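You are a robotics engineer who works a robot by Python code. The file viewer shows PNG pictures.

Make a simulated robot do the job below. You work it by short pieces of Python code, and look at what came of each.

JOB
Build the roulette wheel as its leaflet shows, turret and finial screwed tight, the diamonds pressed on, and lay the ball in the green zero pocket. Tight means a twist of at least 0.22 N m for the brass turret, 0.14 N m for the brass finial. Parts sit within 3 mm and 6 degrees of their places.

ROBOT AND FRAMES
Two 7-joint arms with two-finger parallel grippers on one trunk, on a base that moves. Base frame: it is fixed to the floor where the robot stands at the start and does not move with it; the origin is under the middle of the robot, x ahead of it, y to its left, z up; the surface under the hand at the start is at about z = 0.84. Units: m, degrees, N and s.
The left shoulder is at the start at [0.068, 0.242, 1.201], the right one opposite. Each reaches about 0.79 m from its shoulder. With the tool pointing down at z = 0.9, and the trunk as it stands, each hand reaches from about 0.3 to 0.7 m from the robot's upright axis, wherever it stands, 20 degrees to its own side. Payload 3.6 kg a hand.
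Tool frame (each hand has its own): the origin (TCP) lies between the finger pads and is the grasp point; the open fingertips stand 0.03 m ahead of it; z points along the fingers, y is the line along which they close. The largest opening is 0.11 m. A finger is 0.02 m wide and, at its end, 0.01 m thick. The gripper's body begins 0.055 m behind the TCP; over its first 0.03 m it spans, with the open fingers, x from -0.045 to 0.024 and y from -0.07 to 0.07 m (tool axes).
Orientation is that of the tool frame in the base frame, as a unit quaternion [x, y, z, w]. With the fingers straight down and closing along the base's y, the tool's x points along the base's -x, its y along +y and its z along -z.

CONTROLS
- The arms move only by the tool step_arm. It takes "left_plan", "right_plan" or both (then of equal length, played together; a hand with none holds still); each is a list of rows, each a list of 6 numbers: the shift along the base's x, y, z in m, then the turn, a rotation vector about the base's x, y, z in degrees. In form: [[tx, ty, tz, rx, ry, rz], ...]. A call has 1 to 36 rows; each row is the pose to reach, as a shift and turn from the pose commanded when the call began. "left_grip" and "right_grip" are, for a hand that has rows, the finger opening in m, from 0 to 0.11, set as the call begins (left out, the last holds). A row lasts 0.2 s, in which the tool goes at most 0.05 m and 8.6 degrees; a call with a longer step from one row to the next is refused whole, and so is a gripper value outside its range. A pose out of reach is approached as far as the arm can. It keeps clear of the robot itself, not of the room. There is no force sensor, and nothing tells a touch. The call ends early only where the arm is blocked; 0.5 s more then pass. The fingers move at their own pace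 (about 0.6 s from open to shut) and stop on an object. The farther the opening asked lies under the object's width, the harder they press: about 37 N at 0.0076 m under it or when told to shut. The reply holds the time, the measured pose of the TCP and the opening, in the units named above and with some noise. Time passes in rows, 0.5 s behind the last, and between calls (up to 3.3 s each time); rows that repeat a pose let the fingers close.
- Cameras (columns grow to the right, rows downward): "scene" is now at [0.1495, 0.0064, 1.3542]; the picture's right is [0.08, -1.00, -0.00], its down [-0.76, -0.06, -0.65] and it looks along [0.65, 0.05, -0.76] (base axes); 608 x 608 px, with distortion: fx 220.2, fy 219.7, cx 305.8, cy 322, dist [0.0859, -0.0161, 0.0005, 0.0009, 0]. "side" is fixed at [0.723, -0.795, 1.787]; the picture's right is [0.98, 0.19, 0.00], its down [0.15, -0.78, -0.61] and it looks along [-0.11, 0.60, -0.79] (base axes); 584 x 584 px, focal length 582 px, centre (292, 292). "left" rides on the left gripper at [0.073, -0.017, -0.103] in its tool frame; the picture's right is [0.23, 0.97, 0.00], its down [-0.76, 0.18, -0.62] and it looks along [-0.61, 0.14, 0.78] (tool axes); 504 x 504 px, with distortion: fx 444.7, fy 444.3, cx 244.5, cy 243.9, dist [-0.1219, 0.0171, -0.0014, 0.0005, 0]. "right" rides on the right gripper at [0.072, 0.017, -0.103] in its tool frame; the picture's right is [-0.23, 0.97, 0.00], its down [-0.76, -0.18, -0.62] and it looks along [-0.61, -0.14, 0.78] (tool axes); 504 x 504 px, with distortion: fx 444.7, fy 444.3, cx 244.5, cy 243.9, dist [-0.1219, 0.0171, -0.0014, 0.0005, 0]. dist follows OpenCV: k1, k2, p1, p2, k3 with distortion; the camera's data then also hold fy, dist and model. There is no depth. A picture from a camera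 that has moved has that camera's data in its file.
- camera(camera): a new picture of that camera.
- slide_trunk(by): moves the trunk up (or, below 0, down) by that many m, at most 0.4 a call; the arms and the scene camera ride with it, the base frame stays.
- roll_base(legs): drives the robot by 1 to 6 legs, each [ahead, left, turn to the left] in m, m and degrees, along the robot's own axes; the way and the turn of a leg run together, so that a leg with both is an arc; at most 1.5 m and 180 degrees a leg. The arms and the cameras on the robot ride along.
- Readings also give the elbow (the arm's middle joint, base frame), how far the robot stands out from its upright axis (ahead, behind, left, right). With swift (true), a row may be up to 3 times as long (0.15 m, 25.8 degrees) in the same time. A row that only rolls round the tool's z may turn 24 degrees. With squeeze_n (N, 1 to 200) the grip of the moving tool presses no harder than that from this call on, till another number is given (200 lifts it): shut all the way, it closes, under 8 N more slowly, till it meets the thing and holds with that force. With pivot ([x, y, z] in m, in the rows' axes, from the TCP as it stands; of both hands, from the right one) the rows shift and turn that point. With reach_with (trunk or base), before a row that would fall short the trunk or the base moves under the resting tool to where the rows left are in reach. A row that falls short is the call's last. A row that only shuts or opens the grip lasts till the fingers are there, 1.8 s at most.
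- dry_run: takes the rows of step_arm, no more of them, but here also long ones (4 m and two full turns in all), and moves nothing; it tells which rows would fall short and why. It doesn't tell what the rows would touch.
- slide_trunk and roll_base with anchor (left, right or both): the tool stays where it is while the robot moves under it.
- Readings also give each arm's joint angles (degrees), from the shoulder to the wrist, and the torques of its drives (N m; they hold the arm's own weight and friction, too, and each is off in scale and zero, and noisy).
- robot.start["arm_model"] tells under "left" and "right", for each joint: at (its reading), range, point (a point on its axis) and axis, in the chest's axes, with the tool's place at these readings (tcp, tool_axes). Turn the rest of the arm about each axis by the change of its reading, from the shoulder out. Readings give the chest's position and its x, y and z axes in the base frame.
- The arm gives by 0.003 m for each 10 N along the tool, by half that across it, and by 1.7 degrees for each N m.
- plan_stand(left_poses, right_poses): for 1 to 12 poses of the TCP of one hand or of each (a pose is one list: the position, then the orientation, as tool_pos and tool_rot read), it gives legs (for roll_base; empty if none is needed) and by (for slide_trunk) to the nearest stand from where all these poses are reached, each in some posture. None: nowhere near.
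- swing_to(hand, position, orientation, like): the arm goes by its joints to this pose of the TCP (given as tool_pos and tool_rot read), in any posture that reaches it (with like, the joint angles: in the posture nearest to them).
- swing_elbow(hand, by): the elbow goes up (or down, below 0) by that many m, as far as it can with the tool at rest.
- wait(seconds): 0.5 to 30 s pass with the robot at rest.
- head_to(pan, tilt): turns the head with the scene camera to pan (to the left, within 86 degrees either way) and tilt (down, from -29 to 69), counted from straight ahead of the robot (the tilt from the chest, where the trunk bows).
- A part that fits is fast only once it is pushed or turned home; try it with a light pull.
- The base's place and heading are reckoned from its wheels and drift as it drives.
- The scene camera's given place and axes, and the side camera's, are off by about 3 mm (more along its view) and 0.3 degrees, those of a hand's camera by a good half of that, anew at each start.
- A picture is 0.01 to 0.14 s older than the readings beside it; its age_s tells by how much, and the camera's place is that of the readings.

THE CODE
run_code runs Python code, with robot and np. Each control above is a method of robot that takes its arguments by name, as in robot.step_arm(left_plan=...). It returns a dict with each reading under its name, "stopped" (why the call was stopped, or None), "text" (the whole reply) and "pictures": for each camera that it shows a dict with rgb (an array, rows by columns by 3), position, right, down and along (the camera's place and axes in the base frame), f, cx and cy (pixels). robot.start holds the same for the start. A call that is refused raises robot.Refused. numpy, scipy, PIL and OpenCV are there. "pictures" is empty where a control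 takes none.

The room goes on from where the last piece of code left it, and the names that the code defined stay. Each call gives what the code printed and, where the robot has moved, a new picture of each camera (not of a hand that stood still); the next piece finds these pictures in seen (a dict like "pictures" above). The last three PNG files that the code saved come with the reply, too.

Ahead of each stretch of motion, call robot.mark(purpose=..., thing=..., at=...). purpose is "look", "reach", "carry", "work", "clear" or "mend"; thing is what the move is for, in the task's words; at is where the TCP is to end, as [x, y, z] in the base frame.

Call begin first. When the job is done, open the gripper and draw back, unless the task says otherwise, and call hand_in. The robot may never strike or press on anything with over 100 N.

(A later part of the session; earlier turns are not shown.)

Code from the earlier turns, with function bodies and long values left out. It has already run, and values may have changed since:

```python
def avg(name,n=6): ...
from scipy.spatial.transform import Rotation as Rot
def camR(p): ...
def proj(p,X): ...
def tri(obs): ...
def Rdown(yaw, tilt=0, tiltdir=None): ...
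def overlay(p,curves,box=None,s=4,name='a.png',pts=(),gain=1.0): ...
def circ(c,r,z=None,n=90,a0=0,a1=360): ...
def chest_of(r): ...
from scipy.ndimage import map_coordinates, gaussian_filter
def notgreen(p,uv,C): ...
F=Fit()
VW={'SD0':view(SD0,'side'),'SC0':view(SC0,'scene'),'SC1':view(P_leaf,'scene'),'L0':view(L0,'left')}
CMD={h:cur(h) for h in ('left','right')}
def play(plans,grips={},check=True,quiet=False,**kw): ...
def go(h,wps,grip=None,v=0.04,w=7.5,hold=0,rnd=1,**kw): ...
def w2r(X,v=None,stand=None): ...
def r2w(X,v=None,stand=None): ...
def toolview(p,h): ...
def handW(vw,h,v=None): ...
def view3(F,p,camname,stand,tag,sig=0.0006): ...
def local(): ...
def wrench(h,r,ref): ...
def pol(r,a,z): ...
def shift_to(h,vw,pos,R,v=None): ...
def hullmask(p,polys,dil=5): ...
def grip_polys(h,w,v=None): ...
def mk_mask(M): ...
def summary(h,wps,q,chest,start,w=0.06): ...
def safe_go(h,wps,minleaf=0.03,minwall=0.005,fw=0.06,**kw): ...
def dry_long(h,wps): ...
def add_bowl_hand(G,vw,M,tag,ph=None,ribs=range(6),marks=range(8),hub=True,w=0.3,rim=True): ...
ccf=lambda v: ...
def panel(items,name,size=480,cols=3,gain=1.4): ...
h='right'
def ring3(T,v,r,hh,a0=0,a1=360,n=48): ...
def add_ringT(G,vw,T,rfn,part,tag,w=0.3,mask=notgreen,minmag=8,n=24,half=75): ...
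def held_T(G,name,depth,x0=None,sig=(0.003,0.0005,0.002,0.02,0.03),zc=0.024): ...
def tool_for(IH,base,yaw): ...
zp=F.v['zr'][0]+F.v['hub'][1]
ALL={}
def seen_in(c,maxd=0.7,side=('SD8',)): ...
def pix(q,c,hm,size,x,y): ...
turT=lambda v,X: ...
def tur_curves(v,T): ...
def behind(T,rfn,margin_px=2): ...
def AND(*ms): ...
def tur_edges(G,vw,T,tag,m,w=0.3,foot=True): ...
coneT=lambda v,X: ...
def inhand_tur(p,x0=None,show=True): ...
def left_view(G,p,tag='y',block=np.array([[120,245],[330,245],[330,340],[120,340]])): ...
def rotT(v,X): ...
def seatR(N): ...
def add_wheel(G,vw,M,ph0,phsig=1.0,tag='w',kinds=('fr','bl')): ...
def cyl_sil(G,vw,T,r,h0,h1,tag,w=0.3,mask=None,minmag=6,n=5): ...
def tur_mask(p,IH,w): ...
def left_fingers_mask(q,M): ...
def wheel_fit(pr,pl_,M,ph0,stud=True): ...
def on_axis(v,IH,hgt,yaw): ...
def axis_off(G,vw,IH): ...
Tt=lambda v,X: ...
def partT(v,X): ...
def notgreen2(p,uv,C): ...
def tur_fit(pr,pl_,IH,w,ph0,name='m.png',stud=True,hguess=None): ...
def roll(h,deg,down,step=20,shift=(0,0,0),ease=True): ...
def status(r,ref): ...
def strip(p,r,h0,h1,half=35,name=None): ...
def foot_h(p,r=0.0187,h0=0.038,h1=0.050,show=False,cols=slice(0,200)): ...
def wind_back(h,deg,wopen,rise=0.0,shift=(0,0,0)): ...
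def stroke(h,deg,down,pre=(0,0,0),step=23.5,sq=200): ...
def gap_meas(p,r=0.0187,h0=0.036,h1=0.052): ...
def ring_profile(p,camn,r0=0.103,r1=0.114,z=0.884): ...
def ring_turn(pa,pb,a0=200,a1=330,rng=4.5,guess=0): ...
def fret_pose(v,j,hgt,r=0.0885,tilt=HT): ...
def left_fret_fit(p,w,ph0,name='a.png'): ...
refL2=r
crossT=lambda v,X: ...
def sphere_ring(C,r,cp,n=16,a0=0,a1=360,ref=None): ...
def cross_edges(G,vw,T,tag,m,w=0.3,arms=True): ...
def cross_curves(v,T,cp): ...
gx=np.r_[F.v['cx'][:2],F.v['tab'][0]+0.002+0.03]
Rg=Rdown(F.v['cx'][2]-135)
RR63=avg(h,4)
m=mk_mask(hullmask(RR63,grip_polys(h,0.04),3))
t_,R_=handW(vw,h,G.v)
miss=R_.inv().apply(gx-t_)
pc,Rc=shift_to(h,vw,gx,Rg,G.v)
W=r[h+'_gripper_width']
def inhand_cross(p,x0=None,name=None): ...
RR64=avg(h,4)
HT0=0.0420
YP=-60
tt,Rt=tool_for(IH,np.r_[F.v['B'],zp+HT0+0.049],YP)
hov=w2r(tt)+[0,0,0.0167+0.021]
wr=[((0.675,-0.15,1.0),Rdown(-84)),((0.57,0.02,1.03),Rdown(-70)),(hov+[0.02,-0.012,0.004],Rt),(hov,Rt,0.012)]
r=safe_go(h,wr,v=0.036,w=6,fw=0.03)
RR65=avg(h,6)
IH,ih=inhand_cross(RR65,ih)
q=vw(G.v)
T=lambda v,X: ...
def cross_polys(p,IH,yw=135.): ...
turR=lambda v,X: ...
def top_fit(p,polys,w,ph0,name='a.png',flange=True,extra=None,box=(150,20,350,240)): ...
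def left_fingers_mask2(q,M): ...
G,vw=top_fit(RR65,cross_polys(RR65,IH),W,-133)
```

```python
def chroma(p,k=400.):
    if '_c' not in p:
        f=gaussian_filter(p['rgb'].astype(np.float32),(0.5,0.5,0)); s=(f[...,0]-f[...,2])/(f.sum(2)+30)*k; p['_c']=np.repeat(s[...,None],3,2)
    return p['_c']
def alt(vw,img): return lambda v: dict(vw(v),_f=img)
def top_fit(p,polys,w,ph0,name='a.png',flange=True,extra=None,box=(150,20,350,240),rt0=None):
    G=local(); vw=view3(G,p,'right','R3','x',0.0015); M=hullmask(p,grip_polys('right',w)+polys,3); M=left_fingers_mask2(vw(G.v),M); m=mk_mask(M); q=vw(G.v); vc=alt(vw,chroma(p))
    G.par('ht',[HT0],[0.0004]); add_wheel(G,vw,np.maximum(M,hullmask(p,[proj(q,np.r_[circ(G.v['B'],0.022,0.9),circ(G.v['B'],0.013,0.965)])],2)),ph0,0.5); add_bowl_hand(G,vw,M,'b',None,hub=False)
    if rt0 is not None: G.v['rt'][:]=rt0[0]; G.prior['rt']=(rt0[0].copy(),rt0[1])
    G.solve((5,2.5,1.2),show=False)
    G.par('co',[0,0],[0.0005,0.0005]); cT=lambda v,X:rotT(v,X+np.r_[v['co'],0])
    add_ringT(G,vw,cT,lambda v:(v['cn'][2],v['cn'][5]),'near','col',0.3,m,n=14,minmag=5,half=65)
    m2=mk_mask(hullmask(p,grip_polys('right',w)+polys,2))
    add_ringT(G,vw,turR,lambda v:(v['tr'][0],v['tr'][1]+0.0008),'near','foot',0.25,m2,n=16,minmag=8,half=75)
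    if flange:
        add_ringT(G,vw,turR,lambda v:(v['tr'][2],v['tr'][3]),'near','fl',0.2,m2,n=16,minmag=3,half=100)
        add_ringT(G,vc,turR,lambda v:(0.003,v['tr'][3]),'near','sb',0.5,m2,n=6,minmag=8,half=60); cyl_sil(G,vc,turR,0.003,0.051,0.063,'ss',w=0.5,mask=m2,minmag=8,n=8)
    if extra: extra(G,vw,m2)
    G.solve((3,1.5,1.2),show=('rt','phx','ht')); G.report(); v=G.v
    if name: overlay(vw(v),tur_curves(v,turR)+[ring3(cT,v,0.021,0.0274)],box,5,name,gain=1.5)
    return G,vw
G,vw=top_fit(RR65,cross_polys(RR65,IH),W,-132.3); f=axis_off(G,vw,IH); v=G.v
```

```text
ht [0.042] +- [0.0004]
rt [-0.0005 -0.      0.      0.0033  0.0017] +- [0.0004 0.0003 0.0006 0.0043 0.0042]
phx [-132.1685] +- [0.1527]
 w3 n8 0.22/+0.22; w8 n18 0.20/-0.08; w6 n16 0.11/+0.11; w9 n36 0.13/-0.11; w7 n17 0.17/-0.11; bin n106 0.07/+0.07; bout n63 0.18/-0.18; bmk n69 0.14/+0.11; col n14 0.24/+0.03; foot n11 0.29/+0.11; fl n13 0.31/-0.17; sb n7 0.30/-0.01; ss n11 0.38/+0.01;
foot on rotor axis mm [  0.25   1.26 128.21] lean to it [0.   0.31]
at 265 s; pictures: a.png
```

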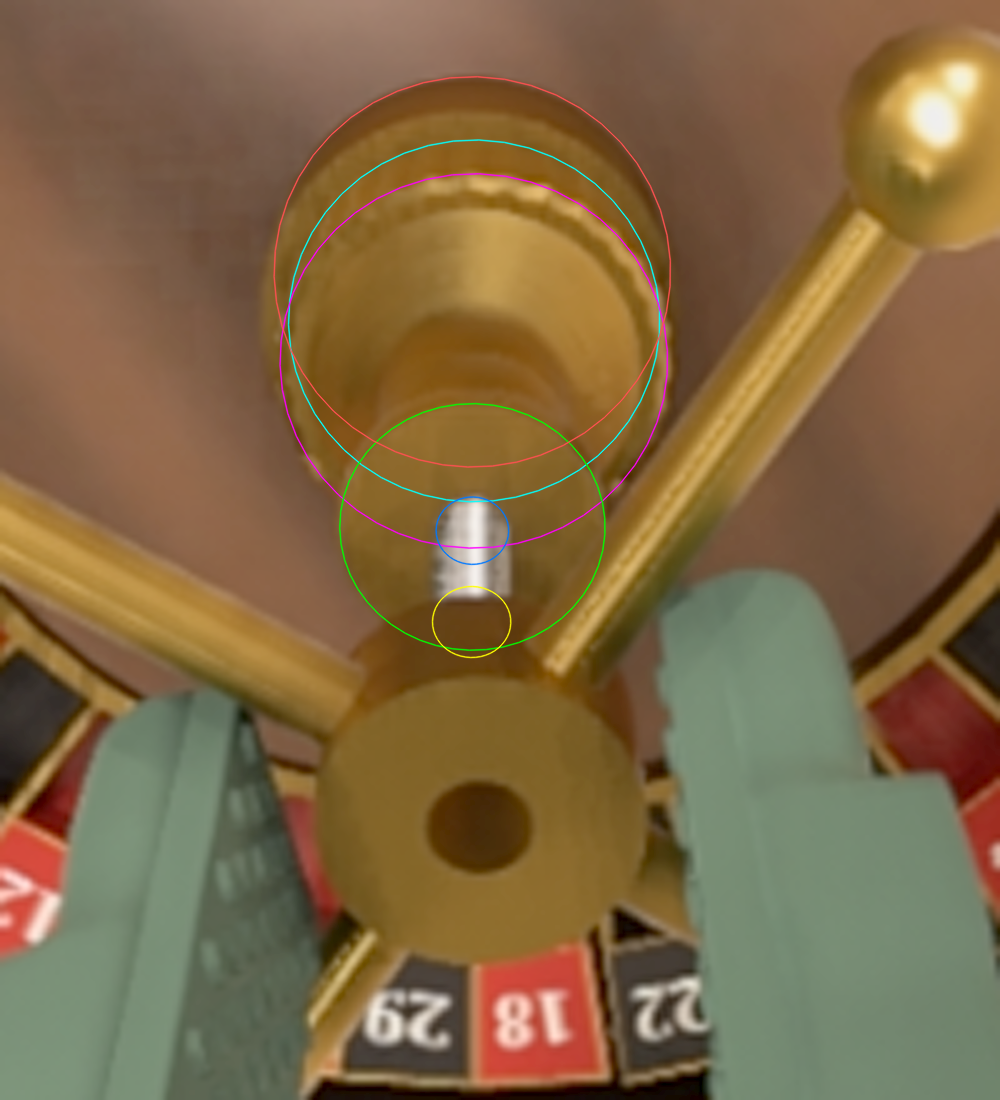

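```python
RT0=(G.v['rt'].copy(),np.array([0.0002,0.0002,0.0002,0.0015,0.0015]))
IHm=(IH[0]+[-0.0002,0,0.0002],IH[1])
pc,Rc=shift_to(h,vw,*on_axis(G.v,IHm,0.1105,YP),G.v)
r=go(h,[(pc+[0,0,0.008],Rc,0.007),(pc,None,0.005)]); ref=r
RR66=avg(h,6); G,vw=top_fit(RR66,cross_polys(RR66,IH),W,-132.2,flange=False,rt0=RT0); f=axis_off(G,vw,IHm)
```

```text
right pos [0.4387 0.0898 1.0155] yaw -59.6 z-axis [ 0.006  0.003 -1.   ] w 0.0267 err mm [0.4 0.5 0.5] 
   q [77.6, 48.7, -85.9, 129.5, -140.1, 110.0, -20.9] tau [10.72, 2.27, 7.08, 1.64, -0.05, -0.24, -0.01] elbow [0.6197, -0.1335, 1.2099]
t 266.3 base [0.0958, -0.0886, 54.6] chest [0.1113, -0.0645, 1.2768] stopped: None
ht [0.042] +- [0.0004]
rt [-0.0006 -0.      0.      0.0033  0.0017] +- [0.0002 0.0002 0.0002 0.0015 0.0015]
phx [-132.1405] +- [0.1511]
 w3 n14 0.14/+0.07; w8 n18 0.20/-0.05; w6 n13 0.16/+0.16; w9 n36 0.10/-0.07; w7 n17 0.21/-0.14; bin n102 0.06/+0.05; bout n51 0.20/-0.20; bmk n60 0.09/+0.02; col n14 0.12/+0.09; foot n11 0.28/+0.05;
foot on rotor axis mm [  0.69   0.28 111.08] lean to it [-0.21 -0.25]
at 266 s; pictures: scene, right, side, a.png
```

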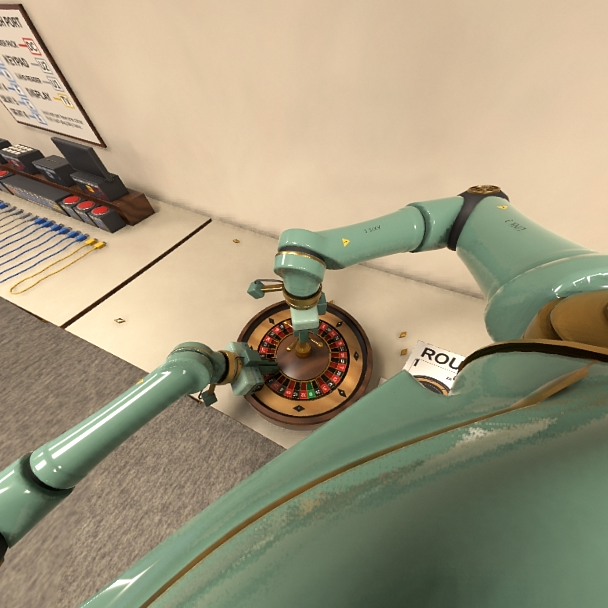

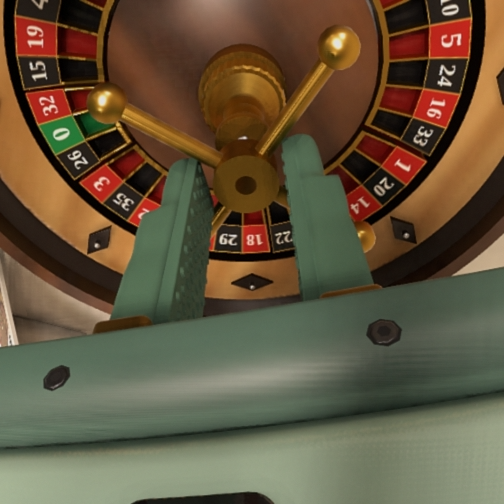

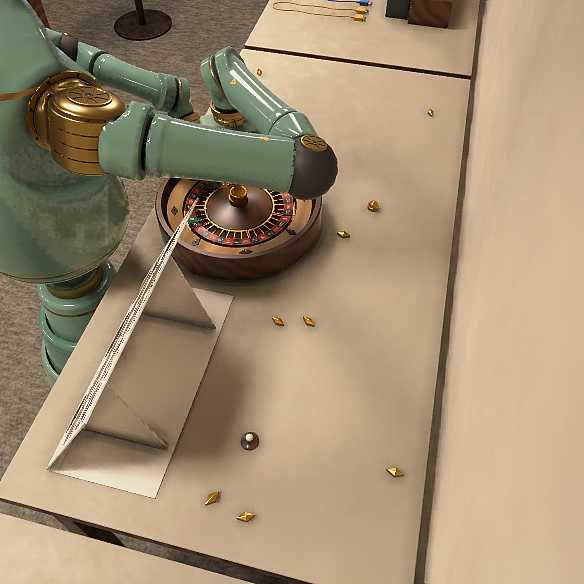

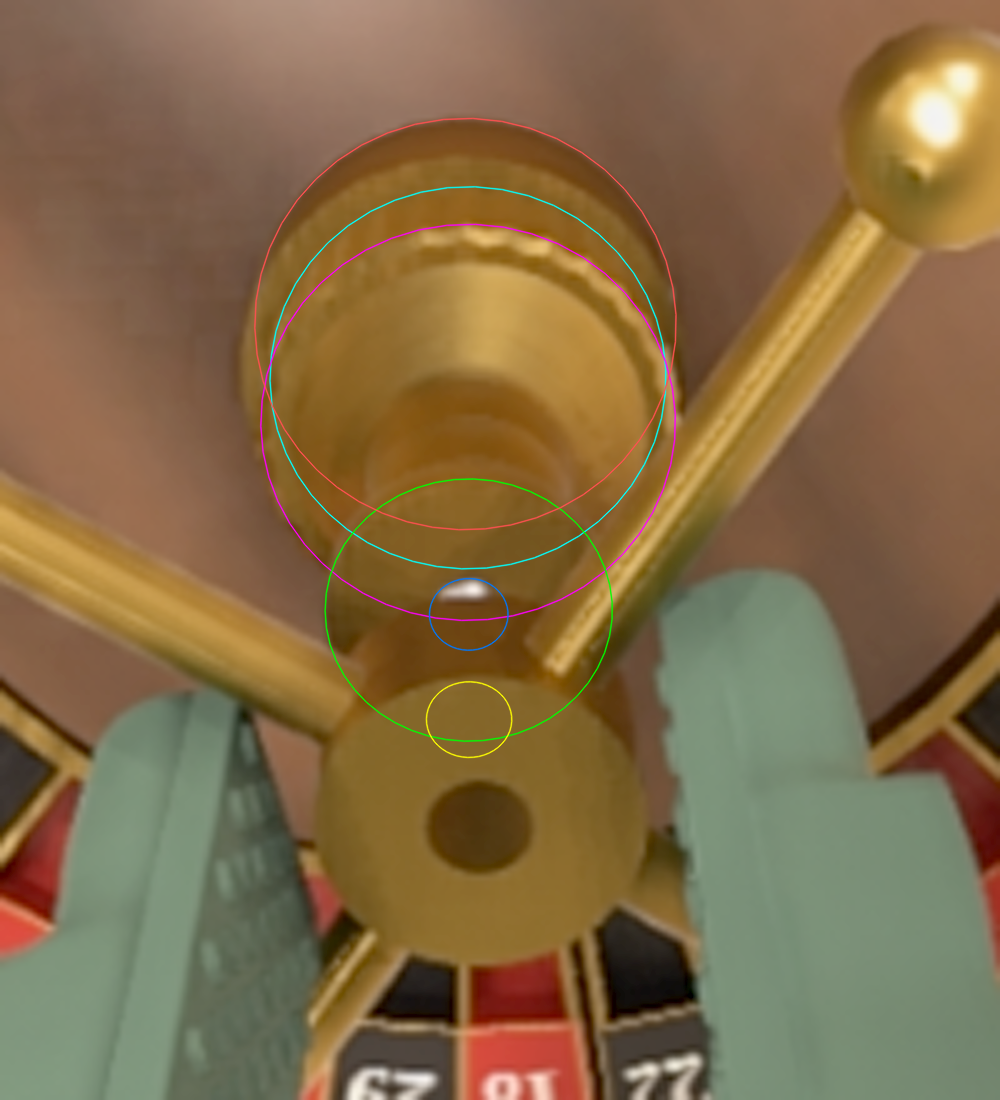

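```python
p0,Rc=CMD[h]; pc=p0-[0.0007,0.0003,0]
r=play({h:[(pc-[0,0,d],Rc) for d in (0.0012,0.0030,0.0045,0.0058)]}); fz=wrench(h,r,ref); print('force',fz)
RR67=avg(h,6); IH2,ih2=inhand_cross(RR67,ih); G,vw=top_fit(RR67,cross_polys(RR67,IH),W,-132.2,flange=False,rt0=(RT0[0],RT0[1]*2)); f=axis_off(G,vw,IHm)
```

```text
right pos [0.4378 0.0896 1.0105] yaw -59.6 z-axis [ 0.005  0.004 -1.   ] w 0.0267 err mm [0.2 0.6 1.3] 
   q [76.8, 48.7, -86.3, 129.7, -140.9, 109.4, -20.3] tau [9.97, 2.59, 6.23, 2.28, 0.21, 0.09, 0.01] elbow [0.6202, -0.1341, 1.2086]
t 267.5 base [0.0958, -0.0886, 54.6] chest [0.1113, -0.0642, 1.2768] stopped: None
force [0.3 2.1 0.9]
in hand mm [0.48 0.02 0.51] deg [0.07 0.37] [134.9431] sd [0.35 0.18 0.62] [0.98 0.73]
 iht n14 0.14/-0.07; ihh n13 0.24/+0.24; ihb n14 0.30/+0.27; iha n9 0.14/-0.07;
ht [0.042] +- [0.0004]
rt [-0.0006 -0.0001  0.      0.0033  0.0017] +- [0.0003 0.0002 0.0004 0.0028 0.0029]
phx [-132.1798] +- [0.1551]
 w3 n15 0.15/+0.12; w8 n19 0.20/-0.14; w6 n13 0.13/+0.13; w9 n38 0.11/-0.08; w7 n17 0.19/-0.19; bin n98 0.06/+0.05; bout n41 0.23/-0.23; bmk n60 0.14/+0.03; col n14 0.14/+0.04; foot n10 0.44/-0.08;
foot on rotor axis mm [ -0.55  -0.52 105.42] lean to it [-0.21 -0.4 ]
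at 268 s; pictures: scene, right, side, a.png
```

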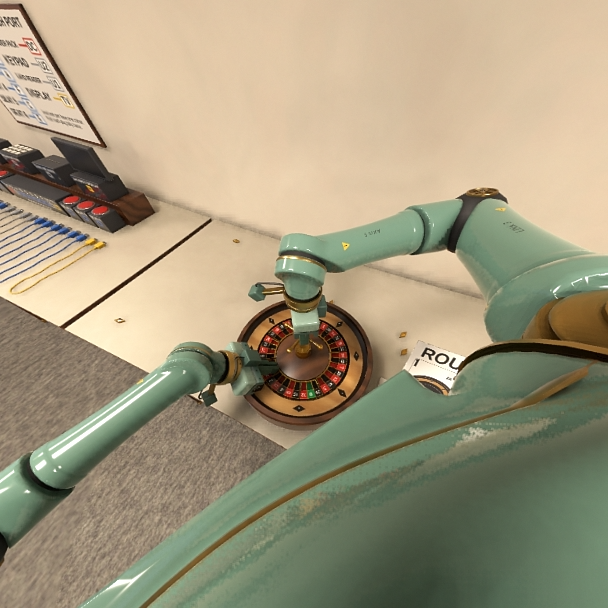

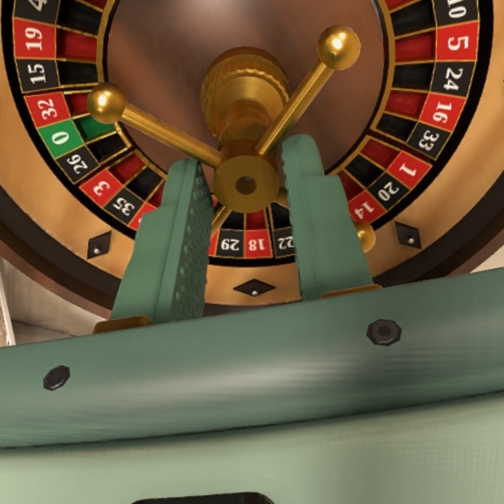

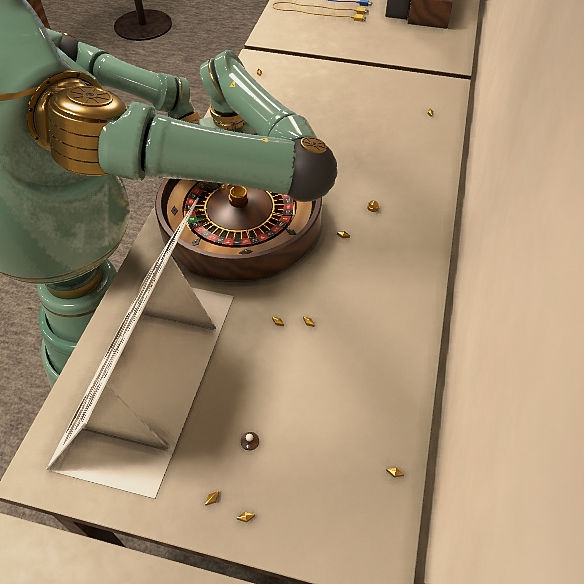

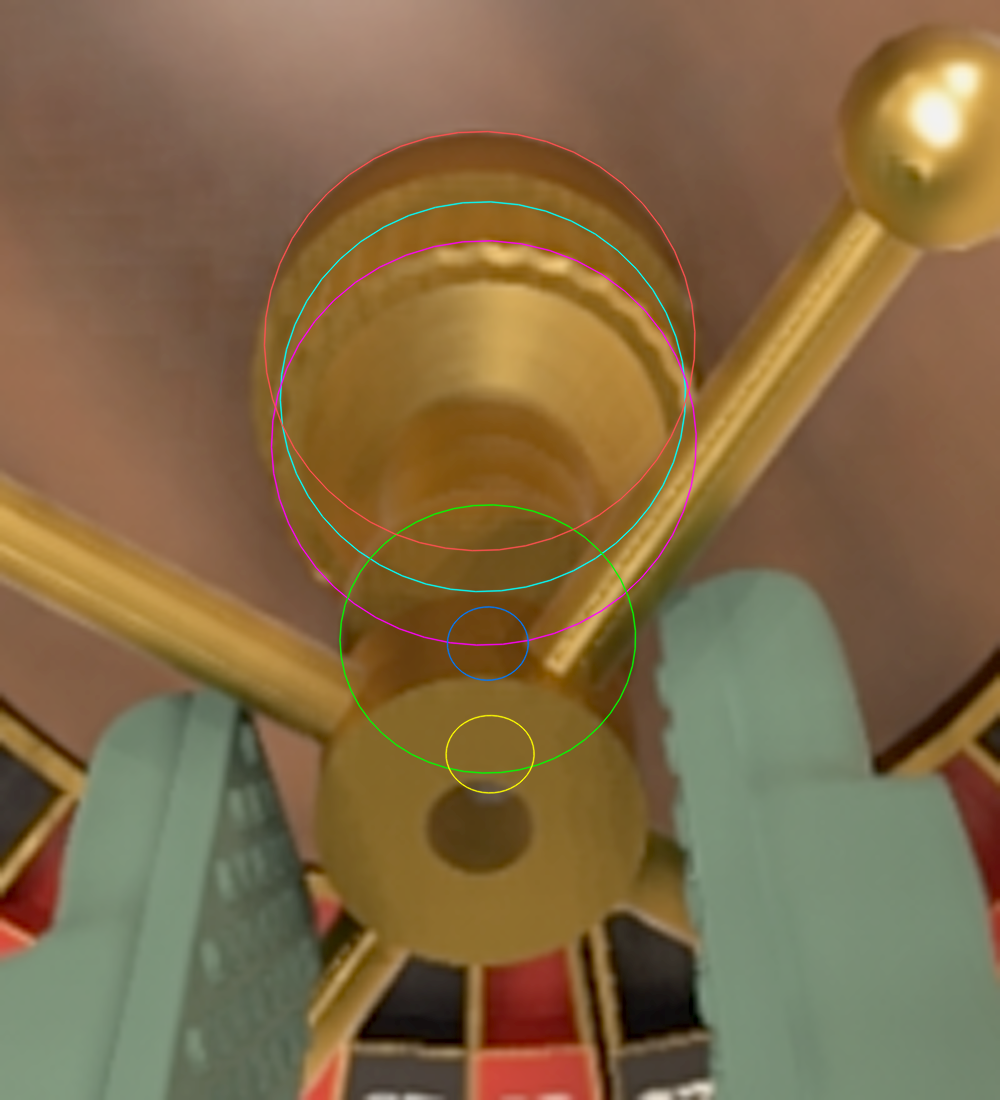

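```python
p0,Rc=CMD[h]; pc=p0+[0.0004,0.0005,0]
r=play({h:[(pc-[0,0,d],Rc) for d in (0.002,0.006,0.010,0.0125,0.0140)]}); fz=wrench(h,r,ref); print('force',fz)
RR68=avg(h,6); IH2,ih2=inhand_cross(RR68,ih); G,vw=top_fit(RR68,cross_polys(RR68,IH),W,-132.2,flange=False,rt0=(RT0[0],RT0[1]*2)); f=axis_off(G,vw,IHm)
c=np.array([0.725,0.185,0.85]); nms=seen_in(c,side=('SD9',)); print(nms)
panel([(VW[nm](F.v),[],c,0.025) for nm in nms[:8]],'m.png',size=360,cols=4)
```

```text
right pos [0.4377 0.0909 0.9966] yaw -59.6 z-axis [ 0.006  0.003 -1.   ] w 0.0267 err mm [-0.3  1.4  1.4] 
   q [75.4, 48.4, -87.2, 128.5, -142.0, 108.0, -20.2] tau [9.69, 2.22, 5.78, 0.83, -0.2, -0.41, -0.06] elbow [0.6196, -0.1324, 1.2015]
t 268.8 base [0.0958, -0.0886, 54.5] chest [0.111, -0.0647, 1.2769] stopped: None
force [-0.3 -1.1  5.5]
in hand mm [0.38 0.03 0.58] deg [-0.08  0.03] [134.9493] sd [0.35 0.2  0.73] [1.   0.88]
 iht n11 0.17/-0.01; ihh n5 0.36/+0.36; ihb n16 0.31/+0.27; iha n10 0.25/-0.10;
ht [0.042] +- [0.0004]
rt [-0.0007 -0.0001  0.      0.0034  0.0015] +- [0.0003 0.0003 0.0004 0.0028 0.0029]
phx [-132.1329] +- [0.1546]
 w3 n17 0.16/+0.10; w8 n21 0.18/-0.15; w6 n13 0.13/+0.13; w9 n39 0.10/-0.04; w7 n18 0.19/-0.12; bin n82 0.08/+0.05; bout n35 0.26/-0.26; bmk n50 0.19/+0.13; col n15 0.15/+0.02; foot n9 0.22/-0.06;
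foot on rotor axis mm [-0.2  -0.22 92.77] lean to it [-0.34 -0.32]
['RR0', 'RR19', 'RR20', 'RR21', 'RR22', 'LA1', 'LA0', 'SD9']
at 269 s; pictures: scene, right, side, a.png, m.png
```

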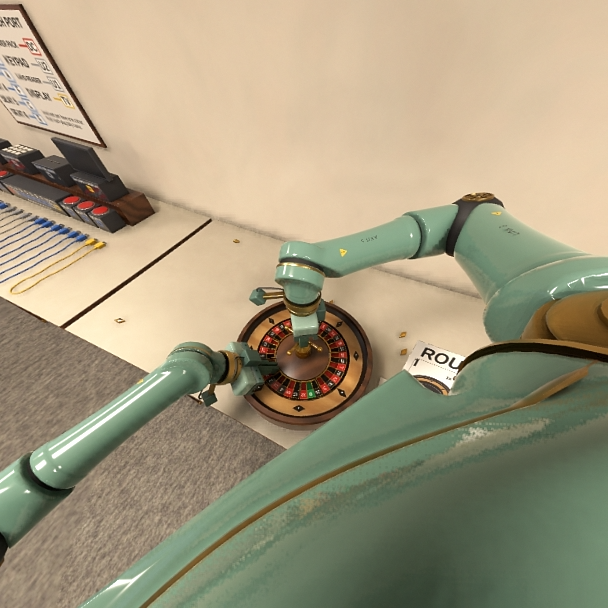

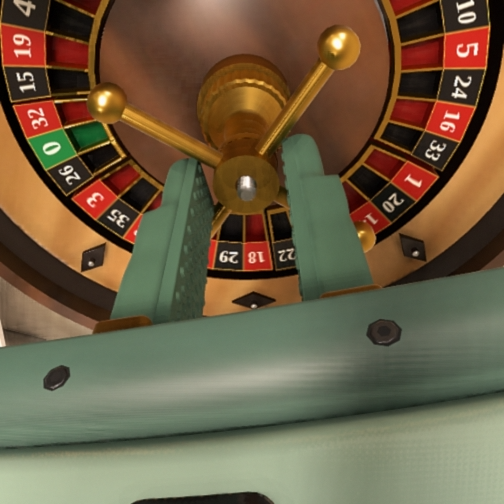

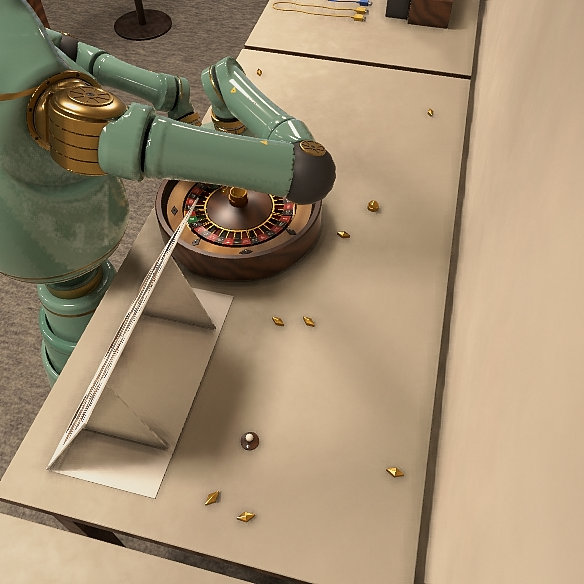

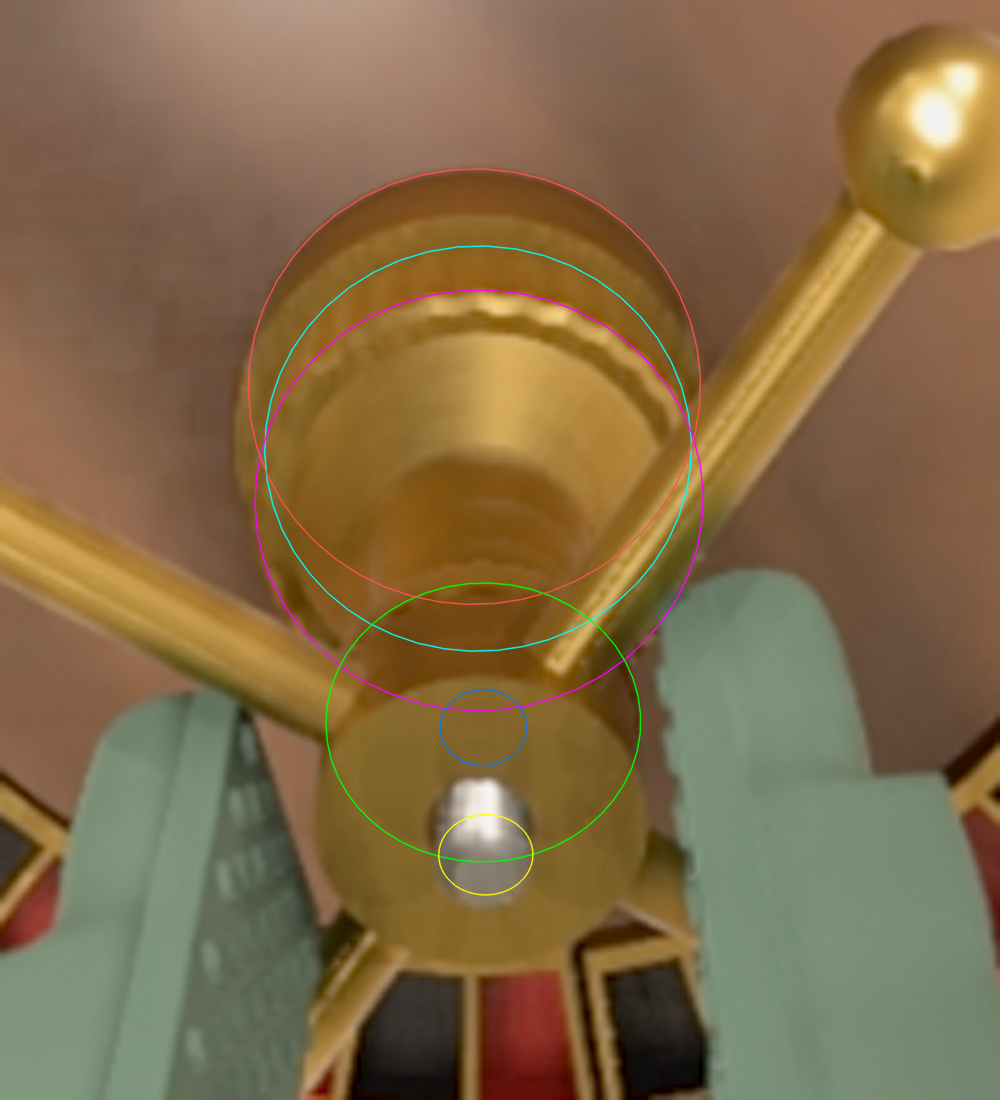

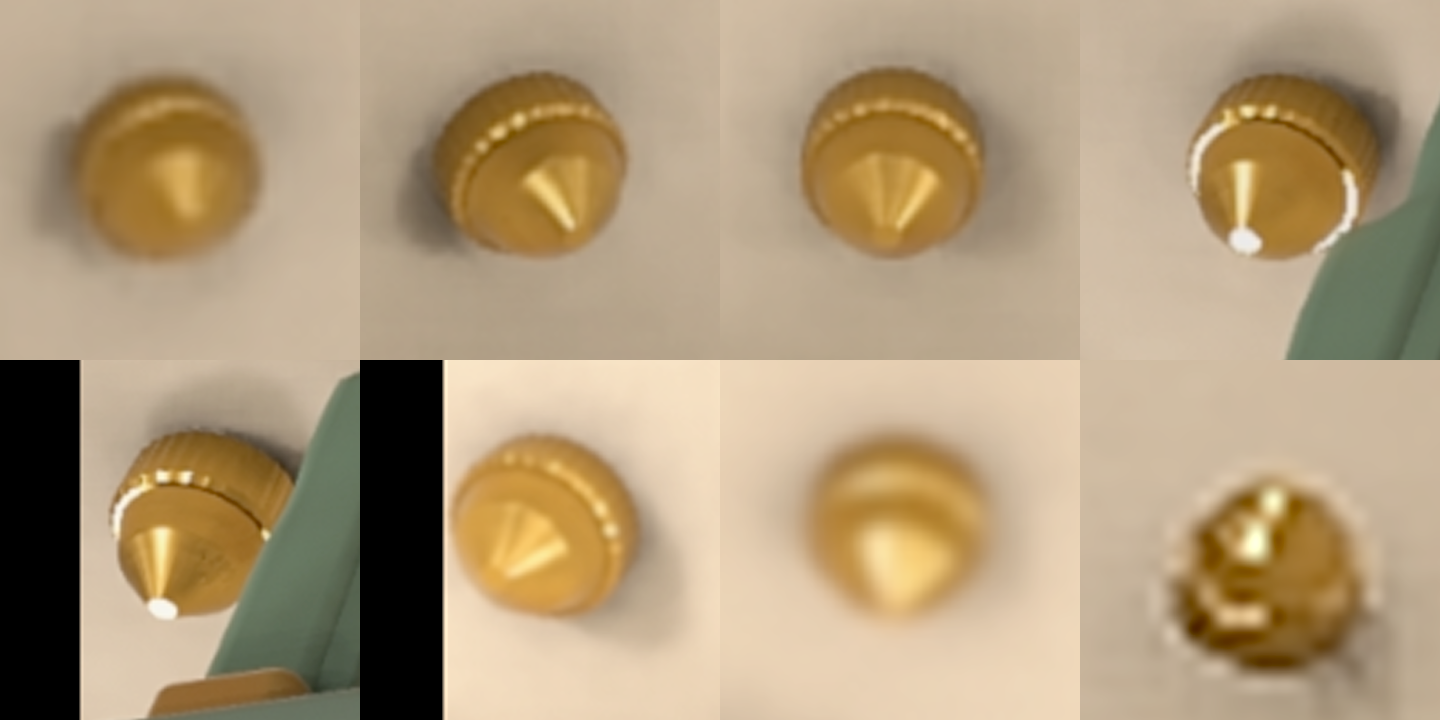

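```python
Q={nm:VW[nm](F.v) for nm in nms}
X,e=tri([(Q[n],pix(Q[n],c,0.025,360,*p_)) for n,p_ in [('RR21',(1245,241)),('RR22',(162,608)),('RR20',(887,238)),('RR19',(575,236)),('SD9',(1273,497))]]); print(X,np.round(e,1).tolist())
G=local(); G.par('fin',X[:2],[0.003,0.003]); G.par('fn',[0.0125,0.009,X[2]-F.v['tab'][0],0.0019],[0.002,0.003,0.003,0.001])  # foot r, foot h, tip h, tip r
finT=lambda v,X:X+np.r_[v['fin'],v['tab'][0]]
def fin_edges(G,vw,T,tag,m,w=0.3,base=True):
    vc=alt(vw,chroma(vw(G.v)))
    if base: add_ringT(G,vc,T,lambda v:(v['fn'][0],0),'near',tag+'b',w,m,n=14,minmag=6,half=75)
    cyl_sil(G,vc,T,lambda v:v['fn'][0],0.002,0.008,tag+'s',w=w,mask=m,n=4)
    add_ringT(G,vw,T,lambda v:(v['fn'][0],v['fn'][1]),'near',tag+'t',w*0.6,m,n=14,minmag=6,half=60)
vws={}
for nm,st in [('RR19','R2'),('RR20','R2'),('RR21','R2'),('RR22','R2'),('RR0','R'),('LA1','A')]:
    vws[nm]=VW[nm] if 'n_'+nm in F.v else view3(G,globals()[nm],ALL[nm],st,nm,0.001)
    fin_edges(G,vws[nm],finT,nm,notgreen)
for n,p_ in [('RR21',(1245,241)),('RR22',(162,608)),('RR20',(887,238)),('RR19',(575,236))]: G.point(vws[n],lambda v:finT(v,np.array([[0,0,v['fn'][2]]])),pix(Q[n],c,0.025,360,*p_)[None],w=0.6,tag=n+'p')
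G.solve((3,2,1.2),show=('fin','fn')); G.report()
def fin_curves(v,T): return [ring3(T,v,v['fn'][0],0),ring3(T,v,v['fn'][0],v['fn'][1]),ring3(T,v,v['fn'][3],v['fn'][2])]
panel([(vws[nm](G.v),fin_curves(G.v,finT),c,0.025) for nm in vws],'m.png',size=440,cols=3)
```

```text
[0.7255 0.1836 0.8623] [[-0.8, -0.5], [-1.0, 0.5], [0.2, -0.5], [-2.2, -0.5], [0.4, -0.4]]
fin [0.7259 0.1835] +- [0.0002 0.0002]
fn [0.0126 0.0109 0.0229 0.0019] +- [0.0001 0.0005 0.0004 0.001 ]
 RR19b n3 0.54/-0.19; RR19s n2 0.48/-0.48; RR19t n11 0.39/+0.13; RR20b n15 0.15/+0.07; RR20s n8 0.26/+0.14; RR20t n14 0.22/-0.04; RR21b n15 0.19/-0.07; RR21s n6 0.43/+0.27; RR21t n14 0.36/-0.36; RR22b n10 0.44/+0.44; RR22s n4 0.37/+0.37; RR22t n7 0.33/+0.33; RR0b n15 0.63/-0.63; RR0s n8 0.33/-0.05; RR0t n11 0.61/+0.61; LA1b n12 0.42/-0.40; LA1s n7 0.45/+0.45; LA1t n10 0.29/-0.19; RR21p n2 0.31/-0.31; RR22p n2 0.21/+0.16; RR20p n2 0.15/-0.15; RR19p n2 1.25/-1.25;
at 269 s; pictures: m.png
```

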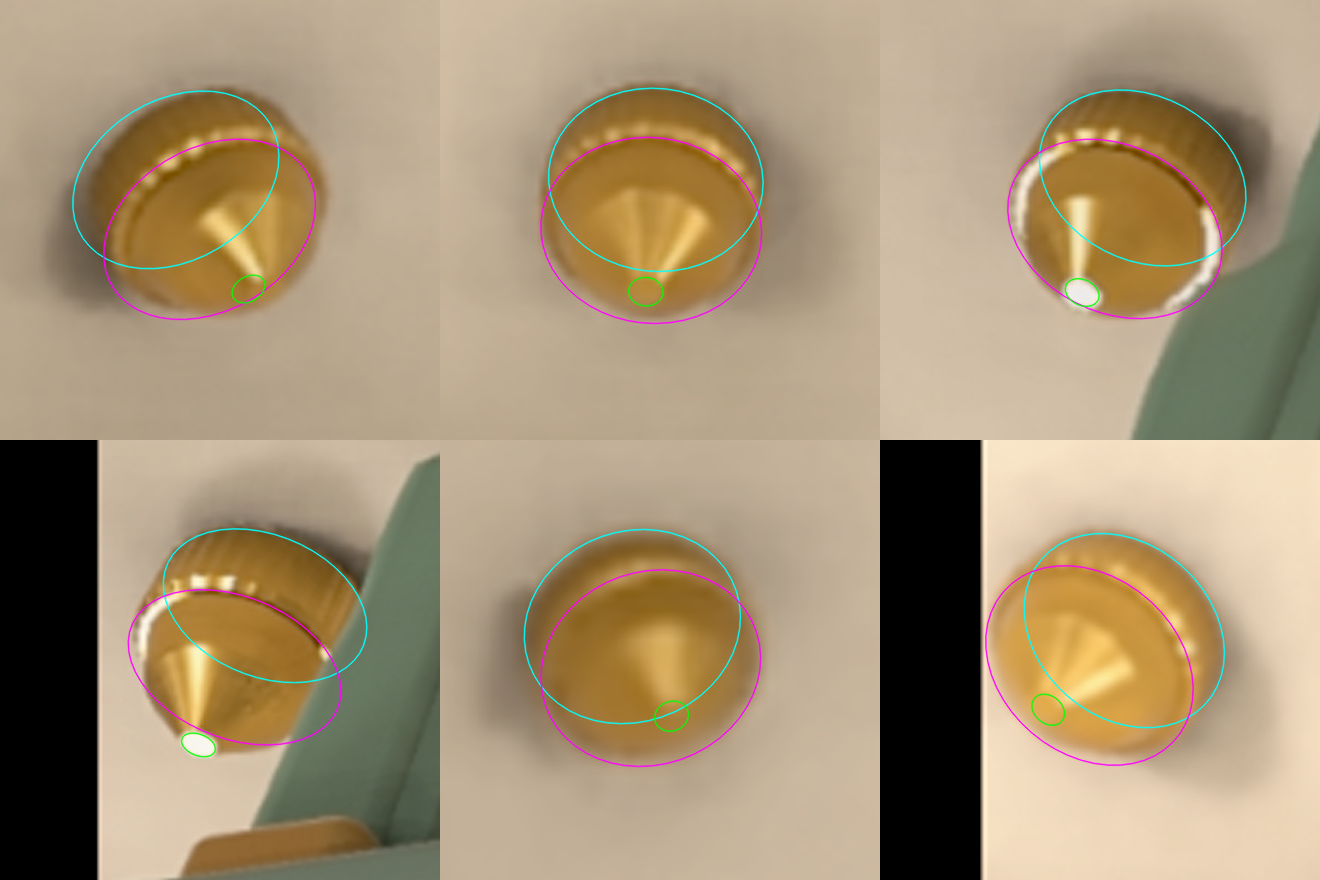

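```python
F.v['fin']=G.v['fin'].copy(); F.v['fn']=G.v['fn'].copy(); F.v['fn'][1]=0.009
p0,R0=CMD[h]
robot.mark(purpose="clear", thing="cross", at=list(p0+[0,0,0.03]))
r=play({h:[(p0+[0,0,0.001],R0),(p0+[0,0,0.005],R0),(p0+[0,0,0.016],R0),(p0+[0,0,0.028],R0)]},{h:0.038},quiet=True)
RR69=avg(h,6)
crossR=lambda v,X:rotT(v,Rot.from_rotvec([v['cp'][3],v['cp'][4],0]).apply(Rot.from_euler('z',v['cp'][5],degrees=True).apply(X))+v['cp'][:3])
def cross_extra(G,vw,m2):
    G.par('cp',[0,0,0.091,0,0,YP+135.],[0.0004,0.0004,0.003,0.02,0.02,5.]); cross_edges(G,vw,crossR,'cr',mk_mask(hullmask(RR69,grip_polys('right',0.038),2)))
    add_ringT(G,alt(vw,chroma(RR69)),rotT,lambda v:(0.0026,v['stp'][0]),'far','stop',0.4,None,n=8,minmag=8,half=70) if G.par('stp',[0.1082],[0.001]) is None else None
G,vw=top_fit(RR69,[],0.038,-132.2,flange=False,rt0=(RT0[0],RT0[1]*2),extra=cross_extra,name=None); print(G.v['cp'],G.sd['cp'],G.v.get('stp'))
overlay(vw(G.v),cross_curves(G.v,crossR,vw(G.v)['position'])+[ring3(rotT,G.v,0.0026,G.v['stp'][0])],(80,0,400,260),4,'a.png',gain=1.5)
gf=np.r_[F.v['fin'],F.v['tab'][0]+0.0018+0.03]; gfr=w2r(gf); Rg=Rdown(15)
wr=[(p0+[0.02,0.006,0.034],Rdown(-52)),(gfr+[-0.06,-0.02,0.13],Rdown(0)),(gfr+[-0.003,0,0.06],Rg,0.03),(gfr+[0,0,0.03],Rg,0.018)]
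summary(h,[(w_[0],w_[1]) for w_ in wr]+[(gfr,None)],np.array(r['right_joint angles']),chest_of(r),CMD[h]); print(dry_long(h,[(w_[0],w_[1]) for w_ in wr]+[(gfr,None)]))
```

```text
ht [0.042] +- [0.0004]
rt [-0.0008 -0.      0.0001  0.0043  0.001 ] +- [0.0003 0.0003 0.0004 0.0025 0.0024]
phx [-132.0859] +- [0.1516]
 w3 n18 0.12/+0.09; w8 n18 0.17/+0.00; w6 n18 0.16/+0.11; w9 n36 0.13/-0.08; w7 n28 0.09/-0.03; bin n107 0.06/+0.04; bout n59 0.21/-0.21; bmk n42 0.15/+0.10; col n14 0.15/+0.12; foot n9 0.35/+0.35; crt n14 0.08/+0.00; crh n5 0.61/+0.32; crb n17 0.42/+0.38; cra n22 0.28/-0.05; stop n9 0.20/+0.20;
[-0.0001 -0.      0.0922  0.0002 -0.0009 75.3806] [0.0003 0.0003 0.0009 0.0158 0.0158 0.3447] [0.109]
    94/16j4 97/21j4 81/20j7 71/18j7 61/15j7 end [  74.   27.  -94.   33. -112.   80. -157.]
5 rows: every row is in reach
at 270 s; pictures: scene, right, side, a.png
```

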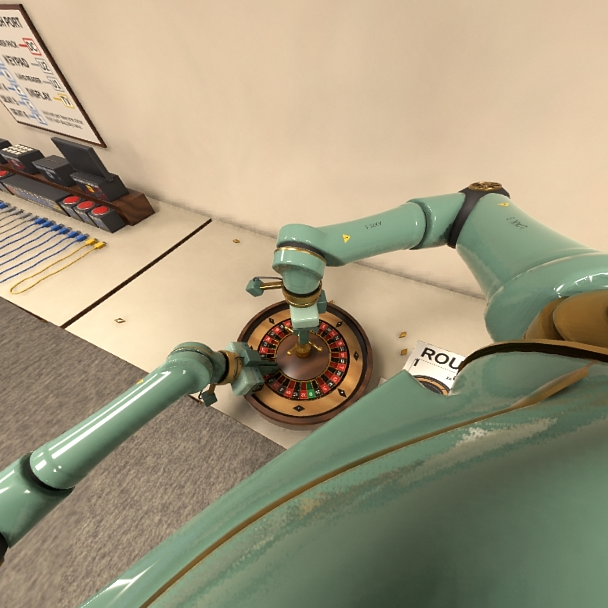

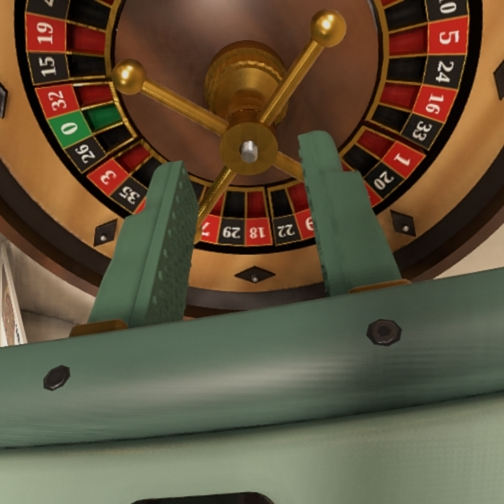

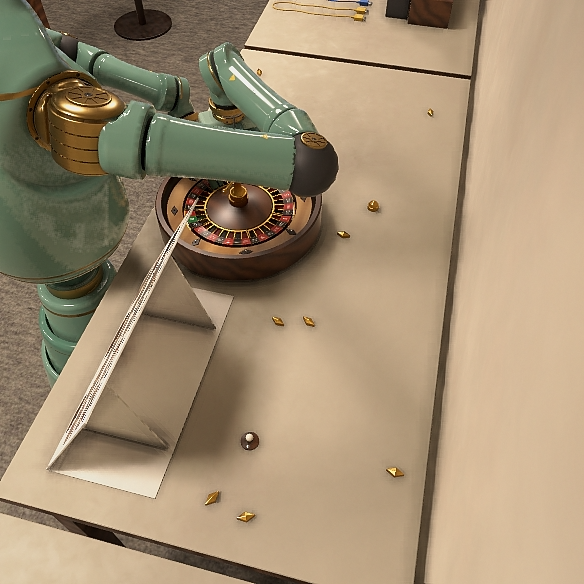

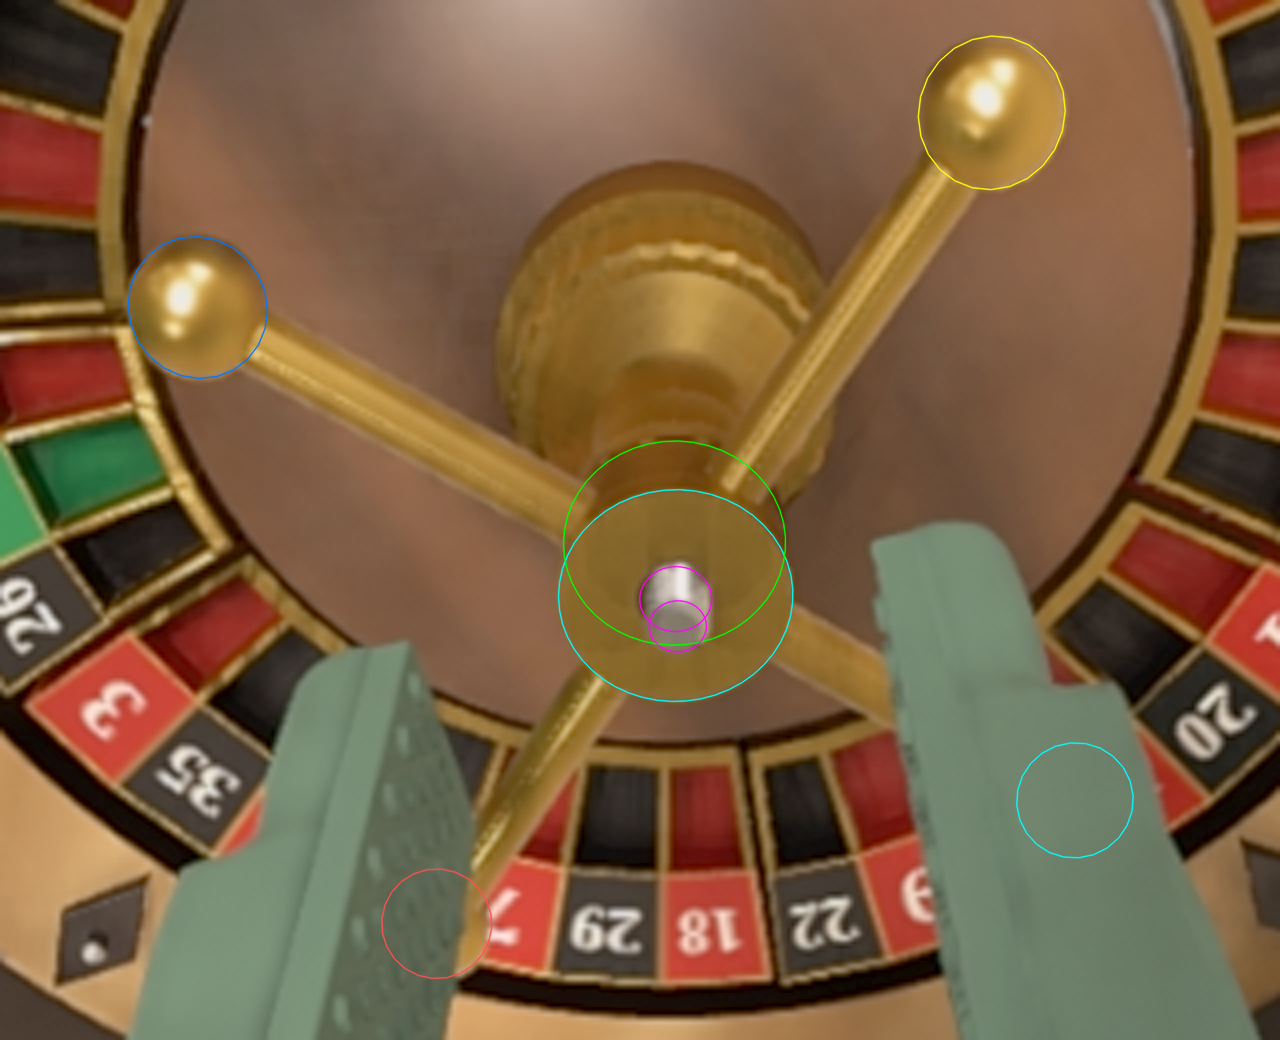

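```python
CPv=G.v['cp'].copy(); RT1=(G.v['rt'].copy(),np.array([0.0003,0.0003,0.0003,0.002,0.002])); STP=G.v['stp'][0]
Rg=Rdown(5)
wr=[(p0+[0.02,0.006,0.034],Rdown(-54)),(gfr+[-0.06,-0.02,0.13],Rdown(-8)),(gfr+[-0.003,0,0.06],Rg,0.03),(gfr+[0,0,0.03],Rg,0.018)]
robot.mark(purpose="reach", thing="finial", at=list(gfr))
r=safe_go(h,wr,v=0.045,w=8,fw=0.04)
def fin_fit(p,w,name='a.png'):
    G=local(); vw=view3(G,p,h,'R3','x',0.001); G.par('fin',F.v['fin'],[0.001,0.001]); fin_edges(G,vw,finT,'f',mk_mask(hullmask(p,grip_polys(h,w),2)))
    G.solve((8,4,2,1.2),show=('fin',)); G.report()
    if name: panel([(vw(G.v),fin_curves(G.v,finT),np.r_[G.v['fin'],0.85],0.03)],name,size=700)
    return G,vw
RR70=avg(h,5); G,vw=fin_fit(RR70,0.038); print('left F',wrench('left',r,refL2))
```

```text
model: leaf 0.071 wall 0.134 low 0.117 margin 15 j4 [  77.   31.  -93.   41. -115.   83. -144.]
right pos [0.7258 0.1857 0.9009] yaw 4.9 z-axis [-0.002 -0.002 -1.   ] w 0.0379 err mm [-0.9  0.9 -0.2] 
   q [77.1, 31.2, -94.0, 41.1, -114.1, 83.3, -143.7] tau [16.04, 3.04, 4.8, -0.53, 0.0, -0.19, -0.05] elbow [0.5867, -0.049, 1.1889]
t 273.1 base [0.0958, -0.0886, 54.6] chest [0.1112, -0.0644, 1.2768] stopped: None
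fin [0.7259 0.1837] +- [0.0007 0.0007]
 fb n15 0.08/-0.07; fs n6 0.53/-0.02; ft n9 0.24/+0.24;
left F [-1.2  0.2 -0.3]
at 273 s; pictures: scene, right, side, a.png
```

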